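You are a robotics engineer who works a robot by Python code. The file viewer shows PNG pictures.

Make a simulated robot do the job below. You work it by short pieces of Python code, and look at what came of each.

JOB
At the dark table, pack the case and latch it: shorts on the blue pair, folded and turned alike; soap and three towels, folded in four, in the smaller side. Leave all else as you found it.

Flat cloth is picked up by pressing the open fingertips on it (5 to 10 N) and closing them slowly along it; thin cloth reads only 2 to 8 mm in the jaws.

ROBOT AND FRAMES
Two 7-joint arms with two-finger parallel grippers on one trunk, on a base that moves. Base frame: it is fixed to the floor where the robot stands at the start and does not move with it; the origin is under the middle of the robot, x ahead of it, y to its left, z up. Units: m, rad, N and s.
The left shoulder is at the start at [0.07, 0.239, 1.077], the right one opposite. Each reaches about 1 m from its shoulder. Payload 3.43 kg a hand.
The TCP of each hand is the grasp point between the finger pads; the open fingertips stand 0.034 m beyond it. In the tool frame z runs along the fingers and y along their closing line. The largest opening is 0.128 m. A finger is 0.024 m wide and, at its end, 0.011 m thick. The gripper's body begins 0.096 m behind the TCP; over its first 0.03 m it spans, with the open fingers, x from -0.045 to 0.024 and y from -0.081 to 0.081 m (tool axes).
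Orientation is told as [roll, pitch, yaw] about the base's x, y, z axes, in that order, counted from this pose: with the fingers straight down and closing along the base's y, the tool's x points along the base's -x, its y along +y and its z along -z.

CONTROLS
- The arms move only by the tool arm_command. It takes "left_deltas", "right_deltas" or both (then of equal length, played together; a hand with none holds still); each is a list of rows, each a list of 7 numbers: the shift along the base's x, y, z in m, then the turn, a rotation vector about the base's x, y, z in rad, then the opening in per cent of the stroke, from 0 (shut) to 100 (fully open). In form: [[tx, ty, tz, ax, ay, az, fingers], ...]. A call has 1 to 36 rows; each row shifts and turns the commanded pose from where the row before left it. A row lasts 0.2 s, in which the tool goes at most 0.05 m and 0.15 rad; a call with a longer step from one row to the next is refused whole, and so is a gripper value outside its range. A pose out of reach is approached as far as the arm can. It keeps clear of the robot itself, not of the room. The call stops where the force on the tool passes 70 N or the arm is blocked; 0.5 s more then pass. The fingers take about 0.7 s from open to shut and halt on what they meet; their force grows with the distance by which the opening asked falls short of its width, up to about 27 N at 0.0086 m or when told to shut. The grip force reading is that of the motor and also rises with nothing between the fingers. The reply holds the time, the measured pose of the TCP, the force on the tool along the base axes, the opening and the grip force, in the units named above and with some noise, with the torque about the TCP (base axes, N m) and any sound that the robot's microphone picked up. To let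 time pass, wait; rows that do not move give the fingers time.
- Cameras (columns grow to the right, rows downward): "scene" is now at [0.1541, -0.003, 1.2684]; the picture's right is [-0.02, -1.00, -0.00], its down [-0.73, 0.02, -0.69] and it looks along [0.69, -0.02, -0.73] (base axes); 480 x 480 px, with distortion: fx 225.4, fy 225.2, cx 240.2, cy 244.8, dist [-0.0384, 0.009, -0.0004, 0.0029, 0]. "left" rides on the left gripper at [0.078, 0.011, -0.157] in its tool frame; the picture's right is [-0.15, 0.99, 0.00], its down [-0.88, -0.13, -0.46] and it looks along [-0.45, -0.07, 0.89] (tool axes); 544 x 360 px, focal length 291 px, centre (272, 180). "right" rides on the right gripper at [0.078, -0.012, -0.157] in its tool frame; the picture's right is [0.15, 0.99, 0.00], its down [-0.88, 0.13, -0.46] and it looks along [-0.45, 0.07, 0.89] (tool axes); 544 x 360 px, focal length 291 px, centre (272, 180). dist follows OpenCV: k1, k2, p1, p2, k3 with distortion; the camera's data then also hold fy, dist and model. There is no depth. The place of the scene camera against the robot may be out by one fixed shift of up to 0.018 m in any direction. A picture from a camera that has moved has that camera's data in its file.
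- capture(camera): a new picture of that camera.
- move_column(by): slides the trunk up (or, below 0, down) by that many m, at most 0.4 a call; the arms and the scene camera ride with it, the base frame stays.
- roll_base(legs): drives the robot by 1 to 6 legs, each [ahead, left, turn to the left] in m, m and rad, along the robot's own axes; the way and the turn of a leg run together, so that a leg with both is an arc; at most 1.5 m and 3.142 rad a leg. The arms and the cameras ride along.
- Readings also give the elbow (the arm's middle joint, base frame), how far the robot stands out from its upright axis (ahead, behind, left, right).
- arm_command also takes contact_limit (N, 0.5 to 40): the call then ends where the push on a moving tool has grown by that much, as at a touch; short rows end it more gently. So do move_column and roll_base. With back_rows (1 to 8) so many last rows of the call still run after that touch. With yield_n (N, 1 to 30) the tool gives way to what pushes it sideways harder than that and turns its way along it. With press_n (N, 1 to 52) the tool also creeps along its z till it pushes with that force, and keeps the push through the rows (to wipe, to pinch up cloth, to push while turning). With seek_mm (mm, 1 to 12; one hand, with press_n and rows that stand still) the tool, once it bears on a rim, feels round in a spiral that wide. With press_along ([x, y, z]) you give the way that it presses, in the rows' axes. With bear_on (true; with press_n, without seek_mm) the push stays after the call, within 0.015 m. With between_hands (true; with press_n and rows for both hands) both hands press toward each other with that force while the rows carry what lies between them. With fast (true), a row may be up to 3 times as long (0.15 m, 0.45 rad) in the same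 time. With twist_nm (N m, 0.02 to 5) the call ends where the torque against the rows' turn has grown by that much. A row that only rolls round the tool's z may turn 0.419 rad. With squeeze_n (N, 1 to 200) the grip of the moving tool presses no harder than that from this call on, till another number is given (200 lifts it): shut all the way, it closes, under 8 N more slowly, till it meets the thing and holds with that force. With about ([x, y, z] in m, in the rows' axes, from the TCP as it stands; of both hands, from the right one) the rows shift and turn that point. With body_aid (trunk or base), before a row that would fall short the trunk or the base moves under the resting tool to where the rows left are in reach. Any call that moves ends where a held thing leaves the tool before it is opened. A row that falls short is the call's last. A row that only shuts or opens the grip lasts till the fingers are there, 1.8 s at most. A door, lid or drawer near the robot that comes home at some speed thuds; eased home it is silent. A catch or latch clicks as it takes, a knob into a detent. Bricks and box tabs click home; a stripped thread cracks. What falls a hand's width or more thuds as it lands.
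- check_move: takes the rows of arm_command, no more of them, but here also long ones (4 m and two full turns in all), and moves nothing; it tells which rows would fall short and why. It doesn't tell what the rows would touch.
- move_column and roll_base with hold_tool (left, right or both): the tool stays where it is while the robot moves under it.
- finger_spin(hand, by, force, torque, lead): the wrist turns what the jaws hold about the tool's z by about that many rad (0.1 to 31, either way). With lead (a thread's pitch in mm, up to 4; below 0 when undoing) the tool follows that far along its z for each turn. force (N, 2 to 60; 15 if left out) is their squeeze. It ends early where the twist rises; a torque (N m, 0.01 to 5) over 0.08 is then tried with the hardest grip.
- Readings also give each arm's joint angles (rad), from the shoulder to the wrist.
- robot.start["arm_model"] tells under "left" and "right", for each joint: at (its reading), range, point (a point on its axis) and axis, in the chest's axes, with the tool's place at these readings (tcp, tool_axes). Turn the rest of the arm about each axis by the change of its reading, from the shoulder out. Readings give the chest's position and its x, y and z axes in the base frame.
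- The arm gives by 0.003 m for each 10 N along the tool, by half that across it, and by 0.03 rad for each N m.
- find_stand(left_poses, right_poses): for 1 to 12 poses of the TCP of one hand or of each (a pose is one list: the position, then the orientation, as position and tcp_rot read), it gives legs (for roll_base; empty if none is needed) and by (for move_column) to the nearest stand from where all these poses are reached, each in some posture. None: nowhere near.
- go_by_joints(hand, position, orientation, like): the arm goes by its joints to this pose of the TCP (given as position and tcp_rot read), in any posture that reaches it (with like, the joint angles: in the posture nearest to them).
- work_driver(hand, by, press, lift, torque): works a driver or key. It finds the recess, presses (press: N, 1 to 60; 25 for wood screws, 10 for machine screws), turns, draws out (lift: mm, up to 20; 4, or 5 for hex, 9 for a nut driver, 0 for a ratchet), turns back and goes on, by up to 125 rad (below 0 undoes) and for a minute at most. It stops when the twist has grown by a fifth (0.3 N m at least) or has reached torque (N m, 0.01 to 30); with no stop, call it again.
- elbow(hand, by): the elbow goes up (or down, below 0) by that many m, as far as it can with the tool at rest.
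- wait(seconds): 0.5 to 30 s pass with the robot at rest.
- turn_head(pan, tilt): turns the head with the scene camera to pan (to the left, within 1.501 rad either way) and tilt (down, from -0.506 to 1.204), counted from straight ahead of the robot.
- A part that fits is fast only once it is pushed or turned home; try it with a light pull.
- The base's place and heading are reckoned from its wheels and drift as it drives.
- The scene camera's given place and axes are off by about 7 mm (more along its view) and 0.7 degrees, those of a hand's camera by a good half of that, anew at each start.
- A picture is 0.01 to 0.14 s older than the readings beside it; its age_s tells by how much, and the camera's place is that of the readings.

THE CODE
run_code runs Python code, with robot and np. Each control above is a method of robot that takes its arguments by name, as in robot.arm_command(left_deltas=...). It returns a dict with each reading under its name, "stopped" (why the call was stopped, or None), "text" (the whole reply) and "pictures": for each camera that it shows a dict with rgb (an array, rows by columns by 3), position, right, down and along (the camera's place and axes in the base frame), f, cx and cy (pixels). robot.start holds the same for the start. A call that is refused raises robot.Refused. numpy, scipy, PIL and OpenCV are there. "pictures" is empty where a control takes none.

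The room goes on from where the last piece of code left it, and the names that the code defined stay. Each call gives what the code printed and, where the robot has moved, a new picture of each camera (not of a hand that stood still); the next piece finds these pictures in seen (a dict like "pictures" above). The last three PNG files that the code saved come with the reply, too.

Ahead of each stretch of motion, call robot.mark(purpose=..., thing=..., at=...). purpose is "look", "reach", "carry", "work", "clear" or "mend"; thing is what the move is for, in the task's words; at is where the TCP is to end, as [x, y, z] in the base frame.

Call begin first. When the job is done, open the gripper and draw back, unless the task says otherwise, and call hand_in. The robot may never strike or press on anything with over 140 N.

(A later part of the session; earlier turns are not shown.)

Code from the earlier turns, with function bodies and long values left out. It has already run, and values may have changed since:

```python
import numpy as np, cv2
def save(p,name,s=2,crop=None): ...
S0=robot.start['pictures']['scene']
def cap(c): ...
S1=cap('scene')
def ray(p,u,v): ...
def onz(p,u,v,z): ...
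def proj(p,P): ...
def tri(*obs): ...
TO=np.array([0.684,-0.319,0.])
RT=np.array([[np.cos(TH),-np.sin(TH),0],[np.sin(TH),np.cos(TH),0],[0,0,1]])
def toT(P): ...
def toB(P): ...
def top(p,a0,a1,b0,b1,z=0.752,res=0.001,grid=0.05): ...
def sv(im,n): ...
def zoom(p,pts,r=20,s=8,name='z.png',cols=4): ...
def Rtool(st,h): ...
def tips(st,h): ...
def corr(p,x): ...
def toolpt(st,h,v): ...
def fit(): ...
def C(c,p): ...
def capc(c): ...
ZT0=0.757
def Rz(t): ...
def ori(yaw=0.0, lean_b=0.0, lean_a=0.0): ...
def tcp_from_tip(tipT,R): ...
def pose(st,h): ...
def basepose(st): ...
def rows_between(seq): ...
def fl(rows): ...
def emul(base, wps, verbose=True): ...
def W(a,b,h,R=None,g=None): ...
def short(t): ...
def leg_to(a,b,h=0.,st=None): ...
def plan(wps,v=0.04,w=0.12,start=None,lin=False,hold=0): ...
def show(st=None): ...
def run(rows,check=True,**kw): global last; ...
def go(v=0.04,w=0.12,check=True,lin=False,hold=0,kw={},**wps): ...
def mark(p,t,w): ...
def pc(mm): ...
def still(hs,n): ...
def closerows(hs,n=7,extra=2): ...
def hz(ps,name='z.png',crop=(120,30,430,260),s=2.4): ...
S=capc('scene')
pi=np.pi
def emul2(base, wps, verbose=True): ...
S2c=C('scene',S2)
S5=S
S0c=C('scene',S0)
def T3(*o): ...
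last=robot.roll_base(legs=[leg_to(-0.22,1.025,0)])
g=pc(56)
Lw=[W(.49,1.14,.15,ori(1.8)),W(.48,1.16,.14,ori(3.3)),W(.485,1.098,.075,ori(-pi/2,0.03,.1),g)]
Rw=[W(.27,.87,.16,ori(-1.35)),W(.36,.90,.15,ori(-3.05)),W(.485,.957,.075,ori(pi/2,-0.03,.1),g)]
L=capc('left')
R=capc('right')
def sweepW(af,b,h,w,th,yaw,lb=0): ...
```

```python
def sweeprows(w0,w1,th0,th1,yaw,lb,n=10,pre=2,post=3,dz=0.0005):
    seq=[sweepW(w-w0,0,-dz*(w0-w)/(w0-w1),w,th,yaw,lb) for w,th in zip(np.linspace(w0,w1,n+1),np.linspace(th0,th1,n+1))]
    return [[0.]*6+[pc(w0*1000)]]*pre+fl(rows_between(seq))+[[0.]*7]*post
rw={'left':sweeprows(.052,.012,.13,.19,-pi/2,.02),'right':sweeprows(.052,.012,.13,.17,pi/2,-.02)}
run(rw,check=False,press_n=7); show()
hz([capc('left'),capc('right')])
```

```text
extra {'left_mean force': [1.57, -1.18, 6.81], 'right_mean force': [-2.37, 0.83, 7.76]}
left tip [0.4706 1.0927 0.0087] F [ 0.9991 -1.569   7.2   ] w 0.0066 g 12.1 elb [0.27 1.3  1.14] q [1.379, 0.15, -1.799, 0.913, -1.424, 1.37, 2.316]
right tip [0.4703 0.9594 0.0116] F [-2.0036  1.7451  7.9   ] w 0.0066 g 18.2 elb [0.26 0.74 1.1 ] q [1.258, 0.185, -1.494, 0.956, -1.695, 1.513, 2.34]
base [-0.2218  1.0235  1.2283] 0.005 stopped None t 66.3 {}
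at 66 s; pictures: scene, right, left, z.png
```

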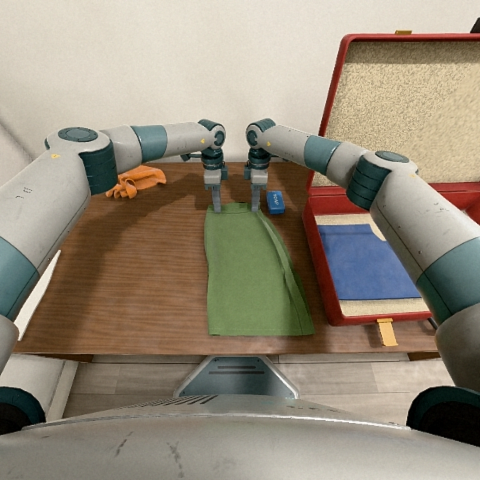

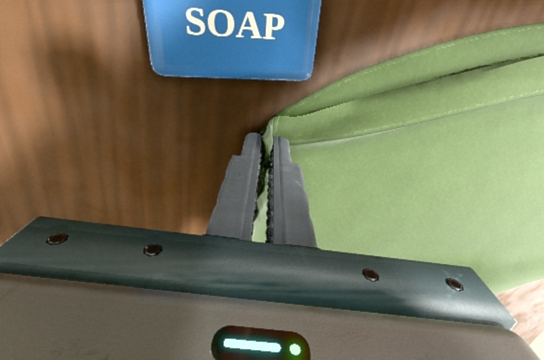

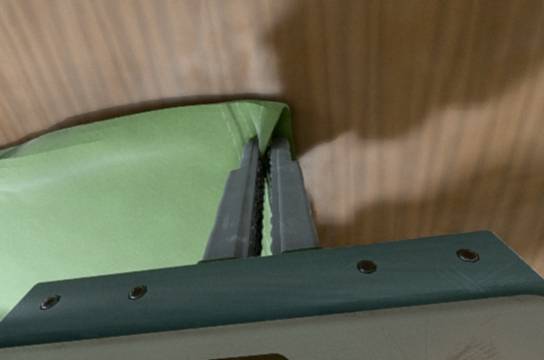

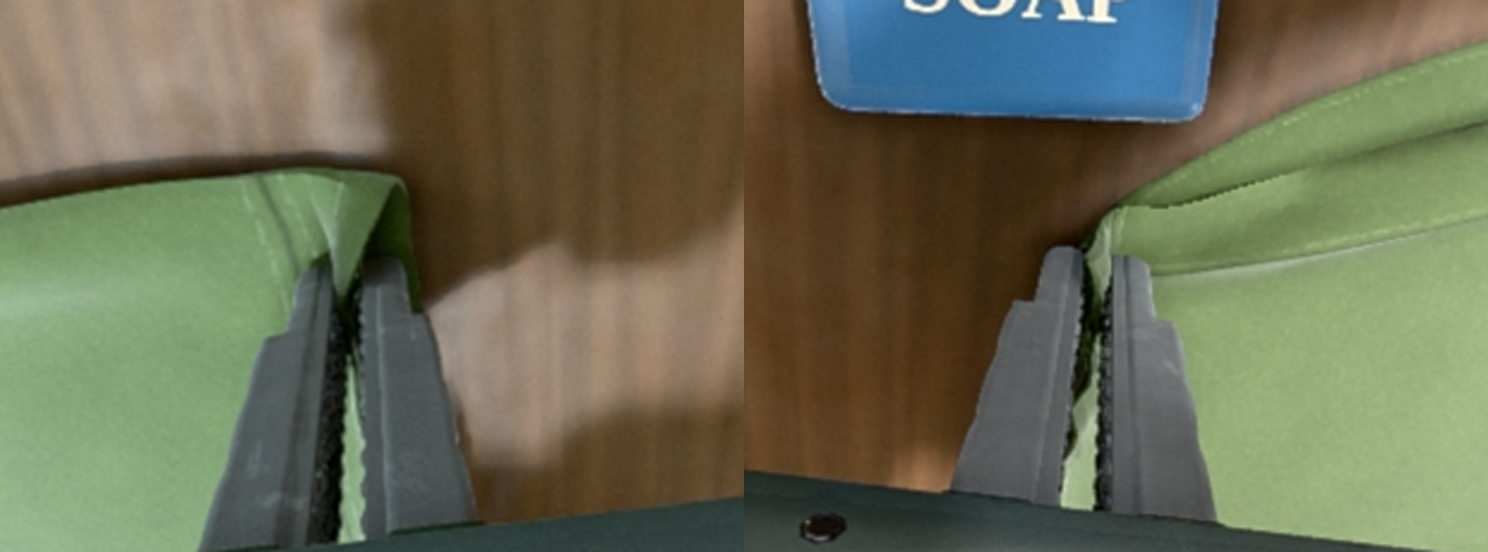

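```python
show()
mark('carry','shorts',W(.35,.71,0.03))
go(v=0.015,left=[W(.455,1.094,.07,ori(-pi/2,.02,.15))],right=[W(.455,.958,.07,ori(pi/2,-.02,.15))]); show()
S=capc('scene');L=capc('left');R=capc('right')
hz([L,R]); save(S,'z1.png',5,(170,140,340,350))
```

```text
left tip [0.4706 1.0927 0.0087] F [ 0.9991 -1.569   7.2   ] w 0.0066 g 12.1 elb [0.27 1.3  1.14] q [1.379, 0.15, -1.799, 0.913, -1.424, 1.37, 2.316]
right tip [0.4703 0.9594 0.0116] F [-2.0036  1.7451  7.9   ] w 0.0066 g 18.2 elb [0.26 0.74 1.1 ] q [1.258, 0.185, -1.494, 0.956, -1.695, 1.513, 2.34]
base [-0.2218  1.0235  1.2283] 0.005 stopped None t 66.3 {}
left tip [0.4548 1.0941 0.0661] F [-0.254  -2.5837  0.1   ] w 0.0066 g 11.7 elb [0.27 1.34 1.18] q [1.473, 0.244, -1.789, 1.159, -1.429, 1.386, 2.464]
right tip [0.4556 0.9567 0.0666] F [ 0.4041  2.418  -0.7   ] w 0.006 g 16.8 elb [0.26 0.71 1.13] q [1.319, 0.264, -1.48, 1.169, -1.681, 1.578, 2.477]
base [-0.2219  1.0235  1.2282] 0.005 stopped None t 67.9 {}
at 68 s; pictures: scene, right, left, z.png, z1.png
```

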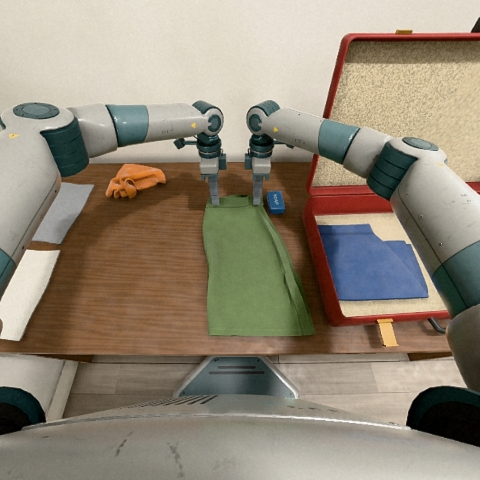

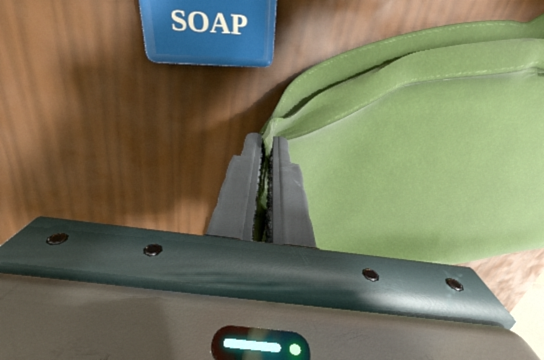

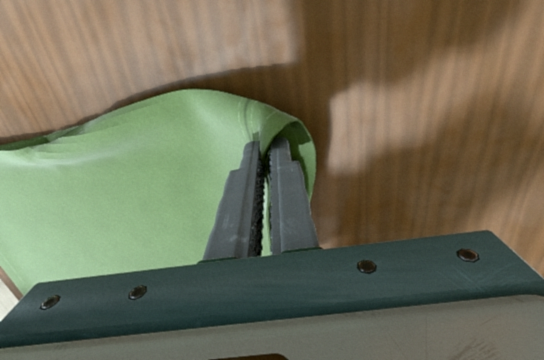

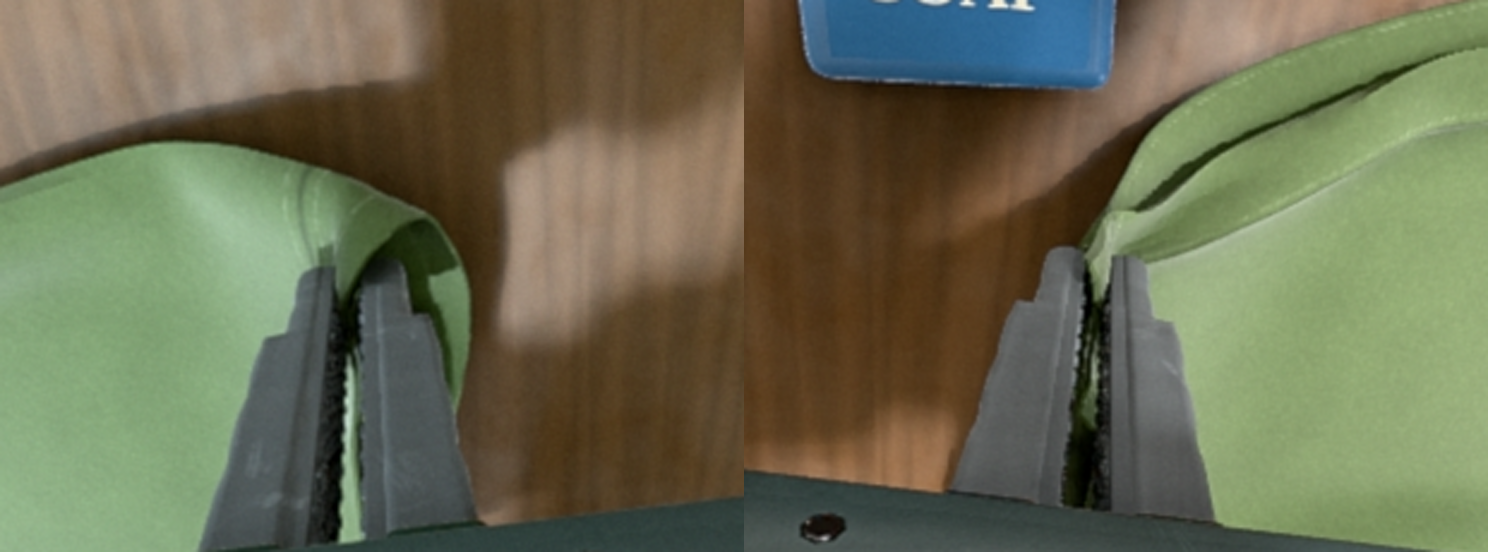

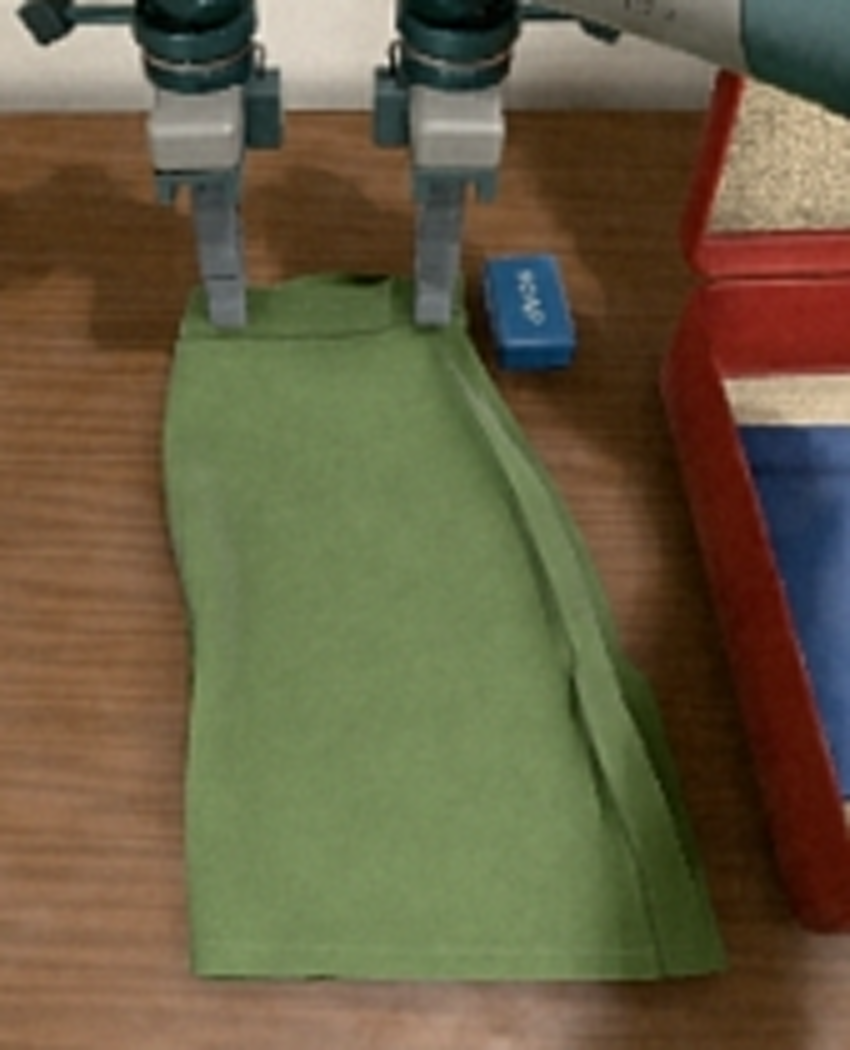

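```python
go(v=0.025,left=[W(.41,1.092,.2,ori(-pi/2,.02,0)),W(.345,1.092,.345,ori(-pi/2,.02,-.15))],right=[W(.41,.959,.2,ori(pi/2,-.02,0)),W(.345,.959,.345,ori(pi/2,-.02,-.15))]); show()
last=robot.move_column(by=0.225); show()
S=capc('scene');L=capc('left');R=capc('right')
save(S,'z1.png',3.5,(120,100,420,380))
```

```text
left tip [0.3445 1.0923 0.3453] F [ 0.1088  0.2796 -1.6   ] w 0.0066 g 11.6 elb [0.22 1.43 1.37] q [1.939, 0.457, -1.646, 1.904, -1.382, 1.504, 3.004]
right tip [0.3451 0.9586 0.3451] F [-0.0827  0.8906 -0.9   ] w 0.006 g 16.9 elb [0.22 0.62 1.36] q [1.913, 0.468, -1.613, 1.908, -1.396, 1.538, 3.004]
base [-0.2219  1.0235  1.2265] 0.005 stopped None t 71.3 {}
left tip [0.346  1.0932 0.5691] F [ 0.321  -0.5541 -1.7   ] w 0.0066 g 11.6 elb [0.22 1.43 1.59] q [1.941, 0.459, -1.649, 1.908, -1.381, 1.503, 3.004]
right tip [0.3461 0.9584 0.5691] F [ 0.6059  0.73   -1.6   ] w 0.006 g 17.1 elb [0.22 0.62 1.58] q [1.916, 0.469, -1.614, 1.913, -1.395, 1.534, 3.007]
base [-0.2218  1.0235  1.451 ] 0.005 stopped None t 74.8 {}
at 75 s; pictures: scene, right, left, z1.png
```

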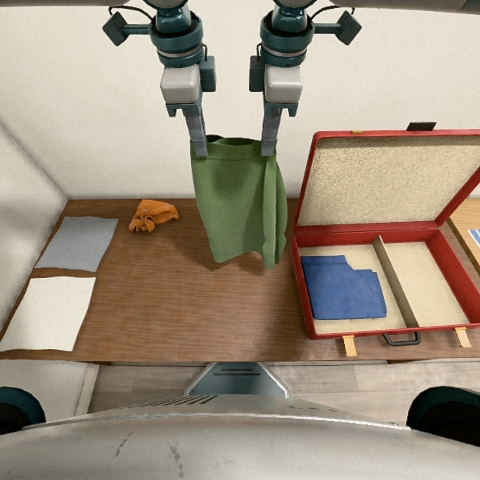

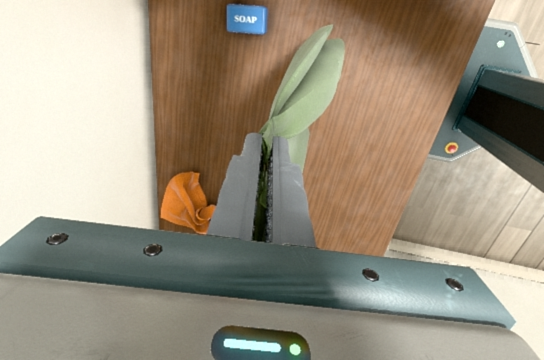

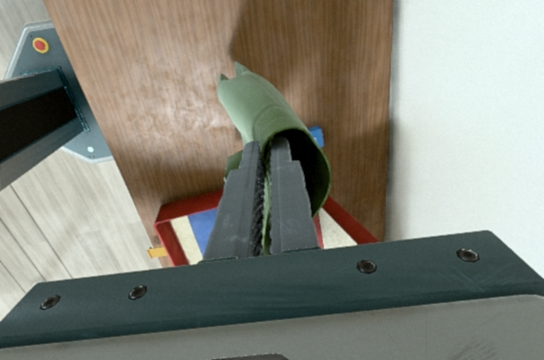

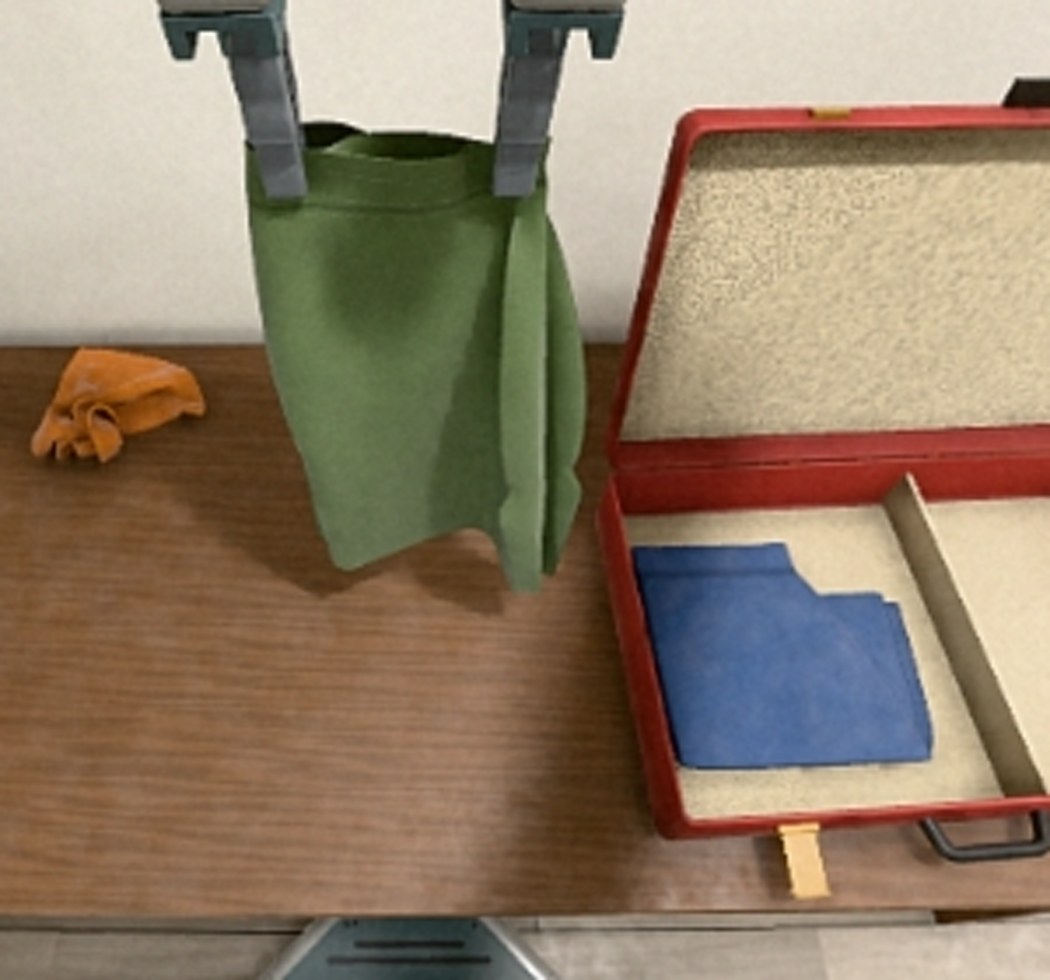

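```python
print('hem inseam',T3((S,217.5,262.5),(L,220,73)),T3((S,217.5,262.5),(L,235,62)))
print('hem outer top',T3((S,269,268.5),(R,344,41)),'outer low',T3((S,278,264),(R,332,25)))
zoom(None,[(S,217,262),(S,271,265),(L,226,72),(R,336,38)],r=25,s=7)
KT=0.055
def K2T(u,v): return np.array([0.058,0.764])+Rz(KT)[:2,:2]@np.array([u,v])
def T2K(a,b): return Rz(-KT)[:2,:2]@(np.array([a,b])-np.array([0.058,0.764]))
def oriK(yaw=0,lb=0,la=0): return Rz(KT)@ori(yaw,lb,la)
def WK(u,v,h,R=None,g=None): return W(*K2T(u,v),h,oriK() if R is None else R,g)
print('blue',T2K(.397,.747),T2K(.125,.728),T2K(.323,.436),T2K(.13,.46),'div',T2K(.46,.421))
vL=-0.068;vR=vL-0.134
def pair(u,h,la,g=None): return WK(u,vL,h,oriK(-pi/2,.02,la),g),WK(u,vR,h,oriK(pi/2,-.02,la),g)
path=[pair(.32,.56,-.15),pair(.32,.46,-.1),pair(.2,.37,0),pair(.05,.24,0.1),pair(.17,.17,0),pair(.29,.04,0.2)]
for u0 in (-0.30,-0.35,-0.40):
    emul((*K2T(u0,-0.135),KT,1.45),dict(left=[p[0] for p in path],right=[p[1] for p in path]))
```

```text
hem inseam (array([0.3135, 1.0959, 0.8658]), [0.0024, 0.0024]) (array([0.3507, 1.1046, 0.7922]), [0.0031, 0.0031])
hem outer top (array([0.2801, 0.8974, 0.8849]), [0.0071, 0.0071]) outer low (array([0.3068, 0.8676, 0.8723]), [0.0002, 0.0002])
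blue [ 0.3376 -0.0356] [ 0.0649 -0.0396] [ 0.2466 -0.3421] [ 0.0552 -0.3075] div [ 0.3825 -0.3646]
(np.float64(-0.23412510724262536), np.float64(0.6127124535248039), 0.055, 1.45) left hand would fall short: row 4, 5, 6 (row 4: joint 3, 7 at its end (1 is at the shoulder); short by 0.181 m and 0.087 rad; another posture of the arm reaches the last pose; with body_aid the robot looks for a place from which the rows are in reach)
right hand would fall short: row 4, 5, 6 (row 4: joint 3, 7 at its end (1 is at the shoulder); short by 0.184 m and 0.087 rad; another posture of the arm reaches the last pose; with body_aid the robot looks for a place from which the rows are in reach)
(np.float64(-0.28404950130450524), np.float64(0.6099638397734505), 0.055, 1.45) every row is in reach
(np.float64(-0.3339738953663852), np.float64(0.6072152260220971), 0.055, 1.45) left hand would fall short: row 6 (row 6: the arm is stretched; short by 0.022 m and 0.017 rad; the last pose is in reach with the trunk moved by -0.05 m; with body_aid the robot looks for a place from which the rows are in reach)
right hand would fall short: row 6 (row 6: the arm is stretched; short by 0.02 m and 0.017 rad; the last pose is in reach with the trunk moved by -0.05 m; with body_aid the robot looks for a place from which the rows are in reach)
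at 76 s; pictures: scene, z.png
```

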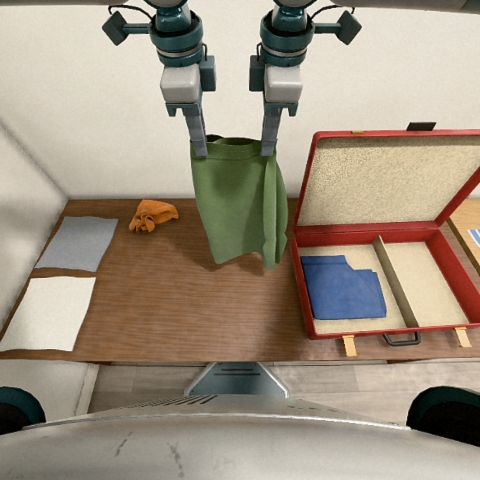

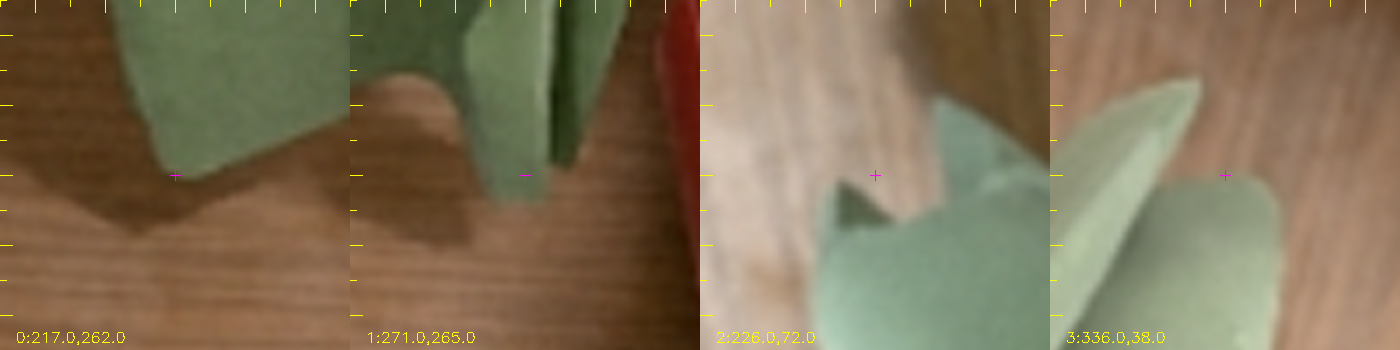

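```python
def showK(st=None):
    st=st or last
    for h in ('left','right'):
        p,R,g=pose(st,h); tp=toT(p+R[:,2]*0.034); print(h,'K',T2K(*tp[:2]),round(tp[2]-ZT0,4))
def topK(p,u0,u1,v0,v1,z=0.775,res=0.0008,grid=0.05):
    global TO,RT
    sTO,sRT=TO,RT
    TO=toB([0.058,0.764,0]); RT=RT@Rz(KT)
    try: return top(p,u0,u1,v0,v1,z,res,grid)
    finally: TO,RT=sTO,sRT
last=robot.roll_base(legs=[leg_to(*K2T(-0.35,-0.132),KT)]); show(); showK()
vL=-0.066;vR=vL-0.134
path=[pair(.30,.545,-.15),pair(.335,.47,-.15)]
go(v=0.02,left=[p[0] for p in path],right=[p[1] for p in path]); show()
S=capc('scene');L=capc('left');R=capc('right')
save(S,'z1.png',3.5,(120,80,420,380))
```

```text
left tip [0.2783 0.7131 0.5703] F [ 0.6161 -0.347  -1.4   ] w 0.0066 g 11.2 elb [0.13 1.04 1.59] q [1.943, 0.459, -1.648, 1.908, -1.379, 1.504, 3.005]
right tip [0.2861 0.5787 0.5698] F [ 0.7923  0.6575 -1.7   ] w 0.006 g 16.8 elb [0.18 0.24 1.58] q [1.916, 0.469, -1.614, 1.913, -1.395, 1.534, 3.007]
base [-0.2857  0.6162  1.4511] 0.059 stopped None t 79.5 {}
left K [ 0.2171 -0.0629] 0.5703
right K [ 0.2176 -0.1976] 0.5698
left tip [0.3955 0.7156 0.4698] F [ 0.8181 -0.1036 -0.9   ] w 0.0066 g 11.7 elb [0.17 1.01 1.52] q [1.751, 0.37, -1.724, 1.56, -1.538, 1.407, 2.754]
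right tip [0.4033 0.5818 0.4696] F [-0.264   0.4246 -1.    ] w 0.006 g 16.7 elb [0.21 0.27 1.51] q [1.731, 0.394, -1.693, 1.573, -1.562, 1.433, 2.758]
base [-0.2857  0.6163  1.4511] 0.059 stopped None t 81.9 {}
at 82 s; pictures: scene, right, left, z1.png
```

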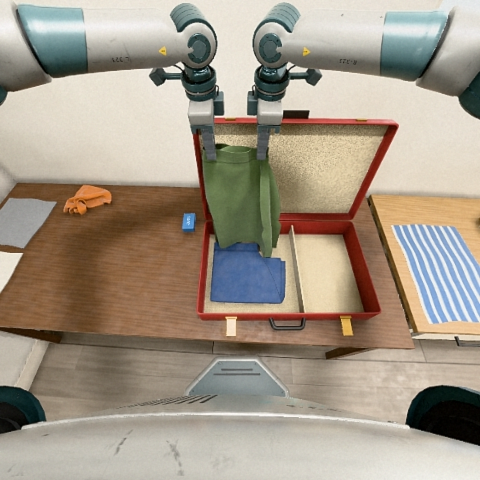

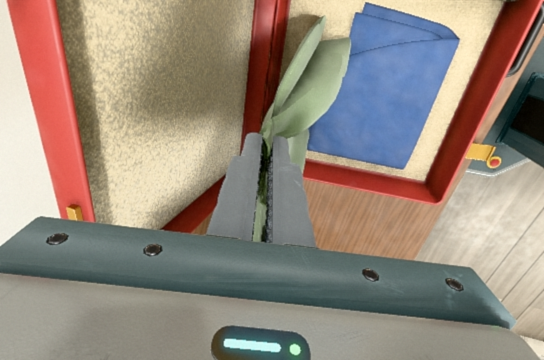

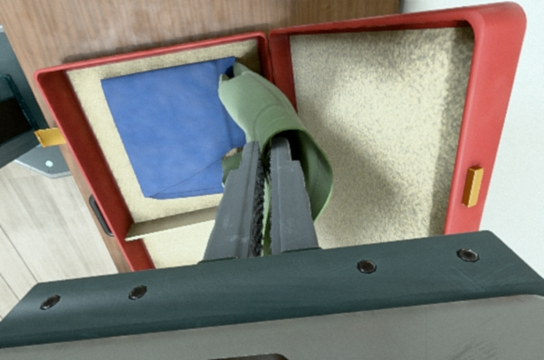

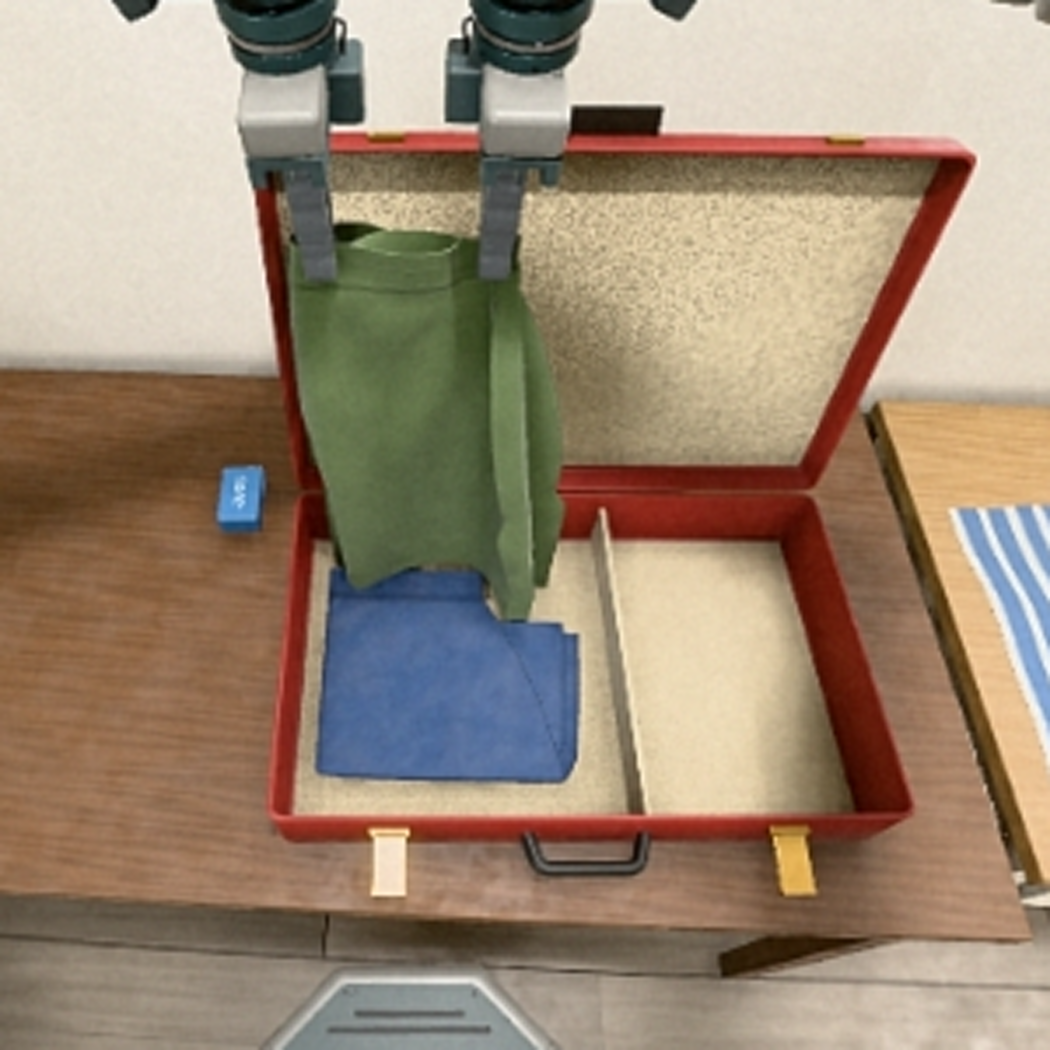

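```python
SK=S
path=[pair(.31,.445,-.12),pair(.19,.40,-0.05),pair(.09,.325,0.05)]
go(v=0.02,left=[p[0] for p in path],right=[p[1] for p in path]); show()
S=capc('scene');L=capc('left');R=capc('right')
sv(np.hstack([topK(p,-0.03,0.42,-0.42,0.03) for p in (S,L,R)]),'t2.png')
```

```text
CHECK: left hand would fall short: row 13, 14, 15 (row 13: joint 3, 7 at its end (1 is at the shoulder); short by 0.012 m and 0.0 rad; another posture of the arm reaches the last pose; with body_aid the robot looks for a place from which the rows are in reach)
right hand would fall short: row 13, 14, 15 (row 13: joint 3, 7 at its end (1 is at the shoulder); short by 0.021 m and 0.0 rad; another posture of the arm reaches the last pose; with body_aid the robot looks for a place from which the rows are in reach)
Traceback (most recent call last):
  File "code33", line 3, in <module>
    go(v=0.02,left=[p[0] for p in path],right=[p[1] for p in path]); show()
    ~~^^^^^^^^^^^^^^^^^^^^^^^^^^^^^^^^^^^^^^^^^^^^^^^^^^^^^^^^^^^^^
  File "code13", line 57, in go
    return run(plan(wps,v,w,lin=lin,hold=hold),check,**kw)
  File "code13", line 49, in run
    print('CHECK:',t['text']); raise RuntimeError('falls short')
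                               ^^^^^^^^^^^^^^^^^^^^^^^^^^^^^^^^^
RuntimeError: falls short
at 84 s; pictures: scene
```

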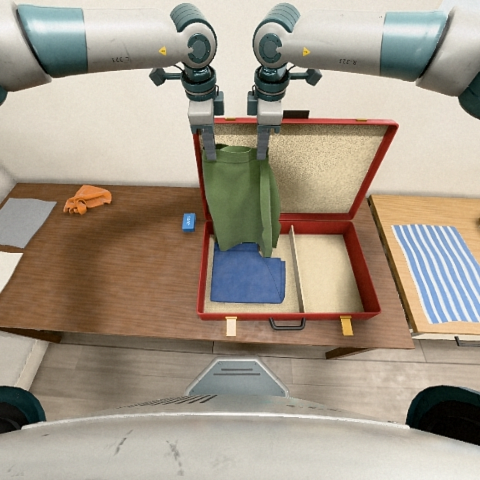

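```python
def chk(**wps):
    rows=plan(wps,0.03)
    t=robot.check_move(**{h+'_deltas':r_[:36] for h,r_ in rows.items()}); return t['text'][:330]
for l1,l2,l3 in [(0.1,0.25,0.35),(0.15,0.35,0.5)]:
    path=[pair(.31,.445,-.05),pair(.19,.40,l1),pair(.09,.325,l2),pair(.02,.245,l3)]
    print(chk(left=[p[0] for p in path],right=[p[1] for p in path]))
```

```text
every row is in reach
every row is in reach
at 84 s; pictures: scene
```

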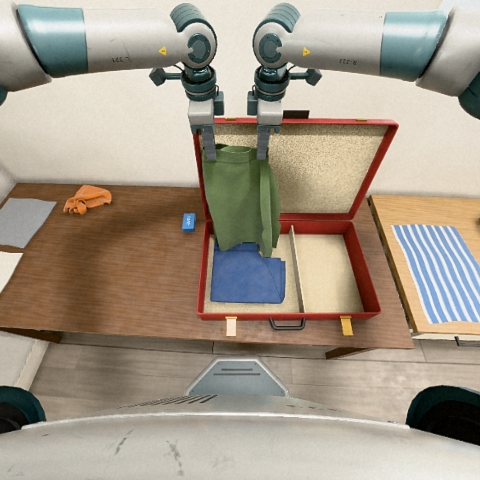

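```python
path=[pair(.31,.445,-.05),pair(.19,.40,.1),pair(.07,.315,.27)]
go(v=0.02,left=[p[0] for p in path],right=[p[1] for p in path]); show()
S=capc('scene');L=capc('left');R=capc('right')
sv(np.hstack([topK(p,-0.03,0.42,-0.42,0.03) for p in (S,L,R)]),'t2.png')
```

```text
left tip [0.1319 0.7029 0.3155] F [-0.3263 -0.8388  0.    ] w 0.0066 g 11.7 elb [0.17 0.98 1.54] q [1.826, 0.297, -2.248, 2.03, -1.269, 0.913, 3.025]
right tip [0.139  0.5677 0.3158] F [-0.1501  0.1657 -1.6   ] w 0.006 g 16.3 elb [0.21 0.3  1.54] q [1.827, 0.314, -2.251, 2.042, -1.276, 0.911, 3.021]
base [-0.2857  0.6163  1.4519] 0.059 stopped None t 87.5 {}
at 88 s; pictures: scene, right, left, t2.png
```

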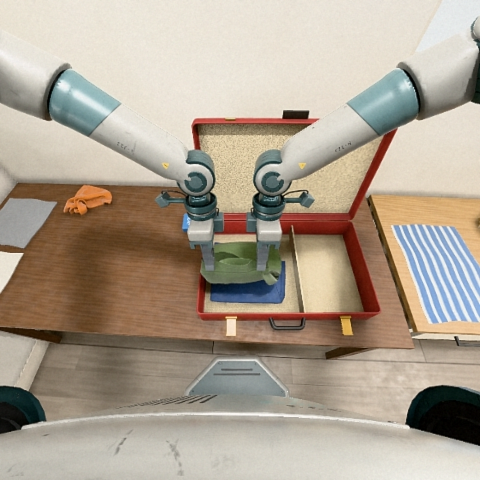

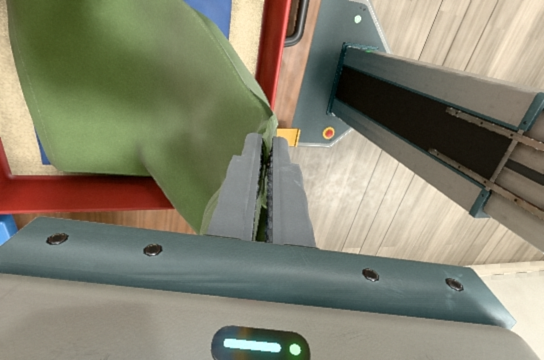

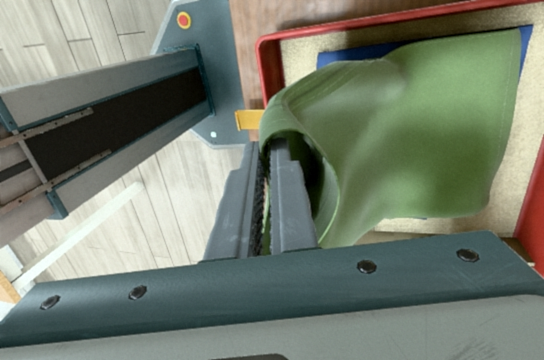

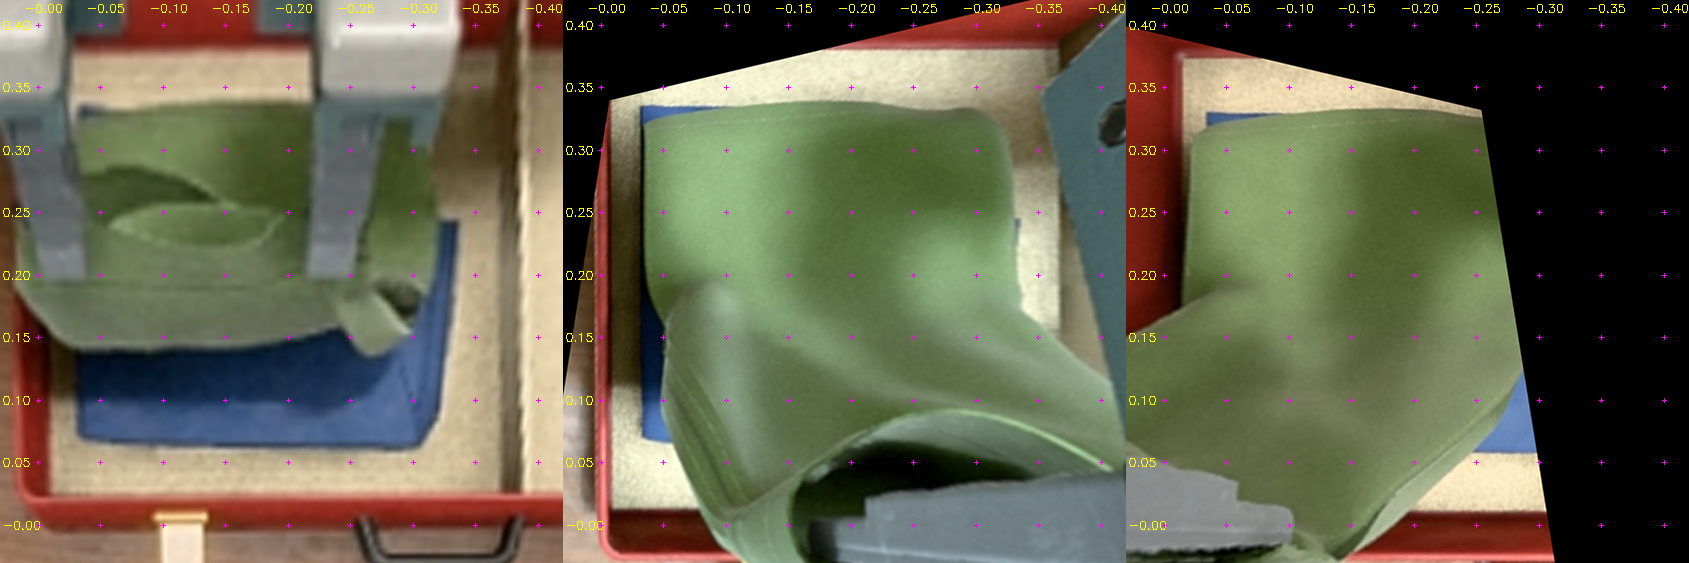

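```python
vL=-0.068;vR=vL-0.134
path=[pair(0.0,.315,.45)]
go(v=0.018,left=[p[0] for p in path],right=[p[1] for p in path]); show()
S=capc('scene');L=capc('left');R=capc('right')
sv(np.hstack([topK(p,-0.03,0.42,-0.42,0.03) for p in (S,L,R)]),'t2.png')
```

```text
left tip [0.062  0.6951 0.3154] F [-0.7456  0.29    0.9   ] w 0.0066 g 11.3 elb [0.18 0.98 1.51] q [1.763, 0.3, -2.22, 2.084, -1.155, 0.934, 3.009]
right tip [0.0691 0.563  0.3153] F [-0.3158  0.0156 -2.2   ] w 0.006 g 16.6 elb [0.22 0.29 1.51] q [1.766, 0.328, -2.231, 2.098, -1.164, 0.934, 2.998]
base [-0.2857  0.6163  1.4519] 0.059 stopped None t 92.4 {}
at 92 s; pictures: scene, right, left, t2.png
```

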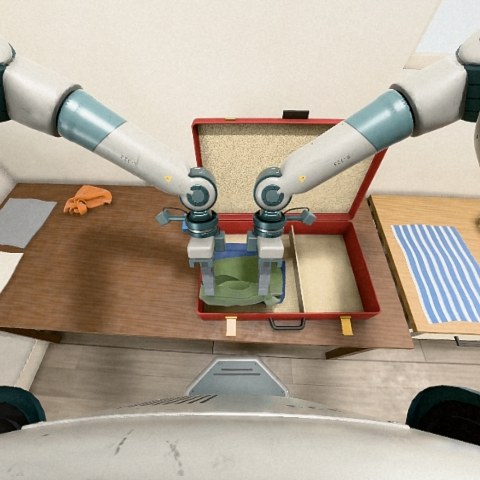

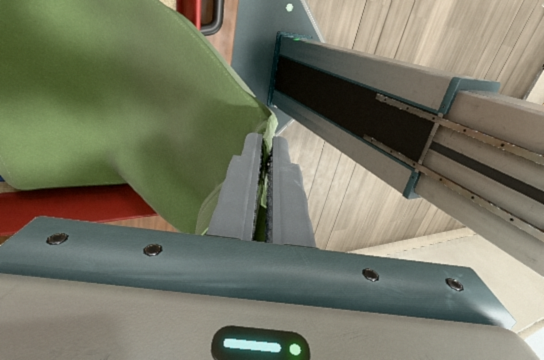

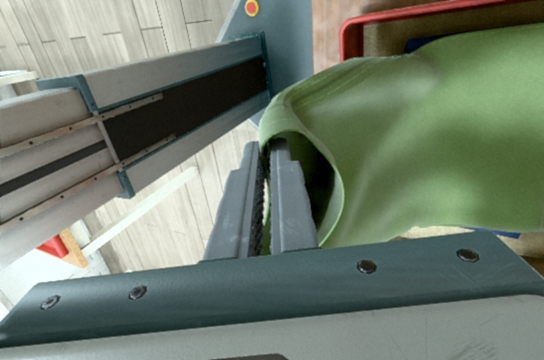

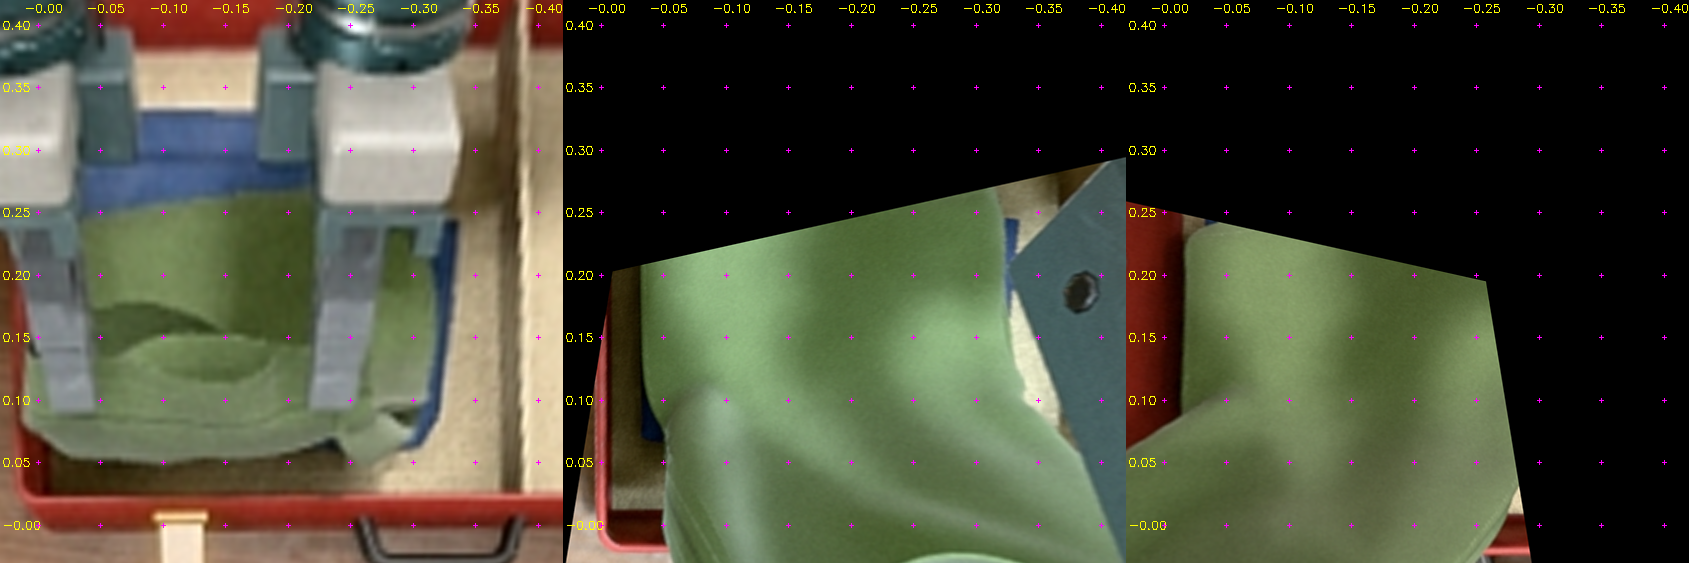

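```python
vL=-0.072;vR=vL-0.134
path=[pair(0.03,.255,.40),pair(.08,.225,.3),pair(.18,.16,.2),pair(.27,.065,.2)]
go(v=0.02,left=[p[0] for p in path],right=[p[1] for p in path]); show()
S=capc('scene');L=capc('left');R=capc('right')
sv(np.hstack([topK(p,-0.03,0.42,-0.42,0.03,z=.785) for p in (S,L,R)]),'t2.png')
```

```text
left tip [0.331  0.7068 0.0641] F [-0.1708  0.3884  0.7   ] w 0.0065 g 11.5 elb [0.17 0.88 1.3 ] q [1.251, 0.061, -2.194, 0.869, -1.211, 1.005, 2.3]
right tip [0.338  0.5729 0.0645] F [-1.0665  0.8441 -0.7   ] w 0.0058 g 16.1 elb [0.2  0.38 1.3 ] q [1.265, 0.105, -2.204, 0.923, -1.225, 0.984, 2.321]
base [-0.2857  0.6163  1.4519] 0.059 stopped None t 97.2 {}
at 97 s; pictures: scene, right, left, t2.png
```

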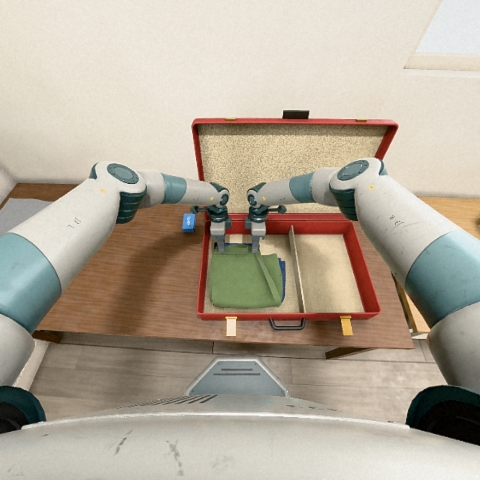

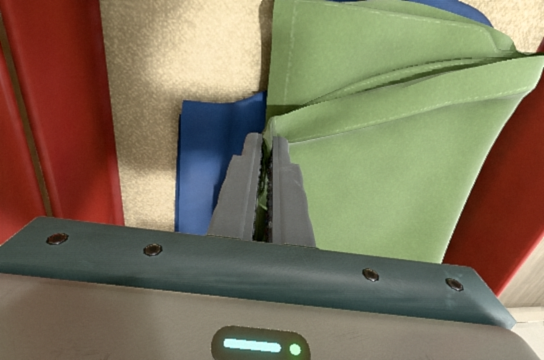

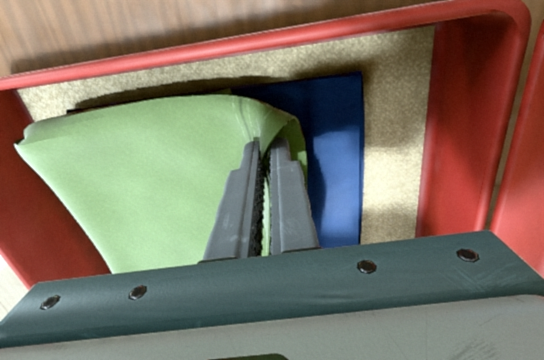

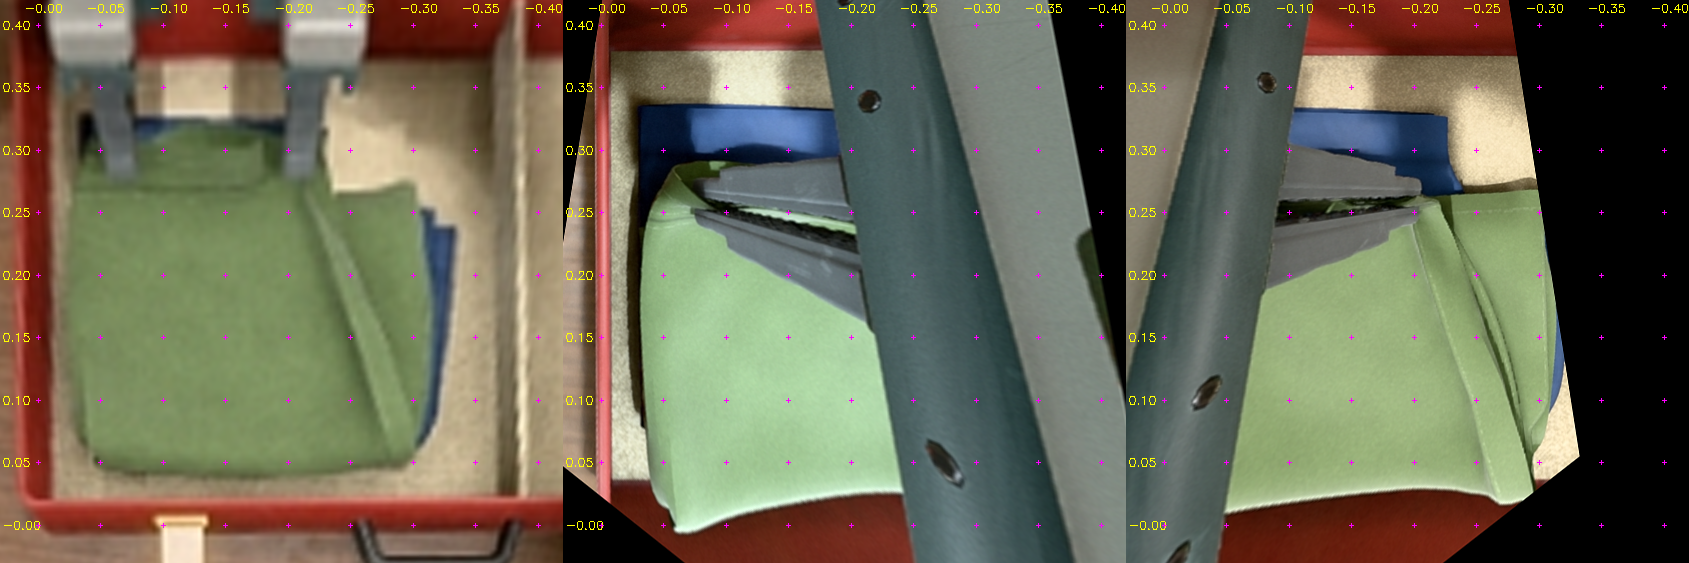

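```python
vL=-0.075;vR=vL-0.134
path=[pair(.303,.042,.22)]
go(v=0.012,left=[p[0] for p in path],right=[p[1] for p in path]); show()
mark('clear','shorts',pair(.27,.2,0)[0])
path=[pair(.312,.045,.2,pc(30))]
go(v=0.01,left=[p[0] for p in path],right=[p[1] for p in path],hold=2)
path=[pair(.322,.085,.1),pair(.26,.22,0,pc(50))]
go(v=0.022,left=[p[0] for p in path],right=[p[1] for p in path]); show()
S=capc('scene');L=capc('left');R=capc('right')
sv(np.hstack([topK(p,-0.03,0.42,-0.42,0.03,z=.785) for p in (S,L,R)]),'t2.png')
```

```text
left tip [0.3664 0.7059 0.0411] F [-0.2175 -0.5592  0.4   ] w 0.0065 g 11.3 elb [0.13 0.78 1.24] q [1.052, -0.168, -1.934, 0.173, -1.3, 1.213, 1.913]
right tip [0.3738 0.5725 0.0409] F [-1.9313  0.0002  1.1   ] w 0.006 g 16.7 elb [0.17 0.45 1.25] q [1.126, -0.049, -2.14, 0.417, -1.121, 1.131, 2.004]
base [-0.2857  0.6163  1.4524] 0.059 stopped None t 100.2 {}
extra {'left_mean force': [-0.12, -0.25, 0.62], 'right_mean force': [-0.44, 0.25, -0.76]}
left tip [0.3187 0.7038 0.2222] F [ 0.202   0.2433 -0.6   ] w 0.0496 g 0.0 elb [0.18 0.97 1.42] q [1.541, 0.278, -2.093, 1.553, -1.592, 1.018, 2.852]
right tip [0.326  0.5696 0.222 ] F [0.202  0.2433 0.1   ] w 0.0502 g 0.1 elb [0.22 0.31 1.45] q [1.62, 0.283, -2.225, 1.585, -1.52, 0.909, 2.841]
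base [-0.2857  0.6163  1.4512] 0.059 stopped None t 104.3 {}
at 104 s; pictures: scene, right, left, t2.png
```

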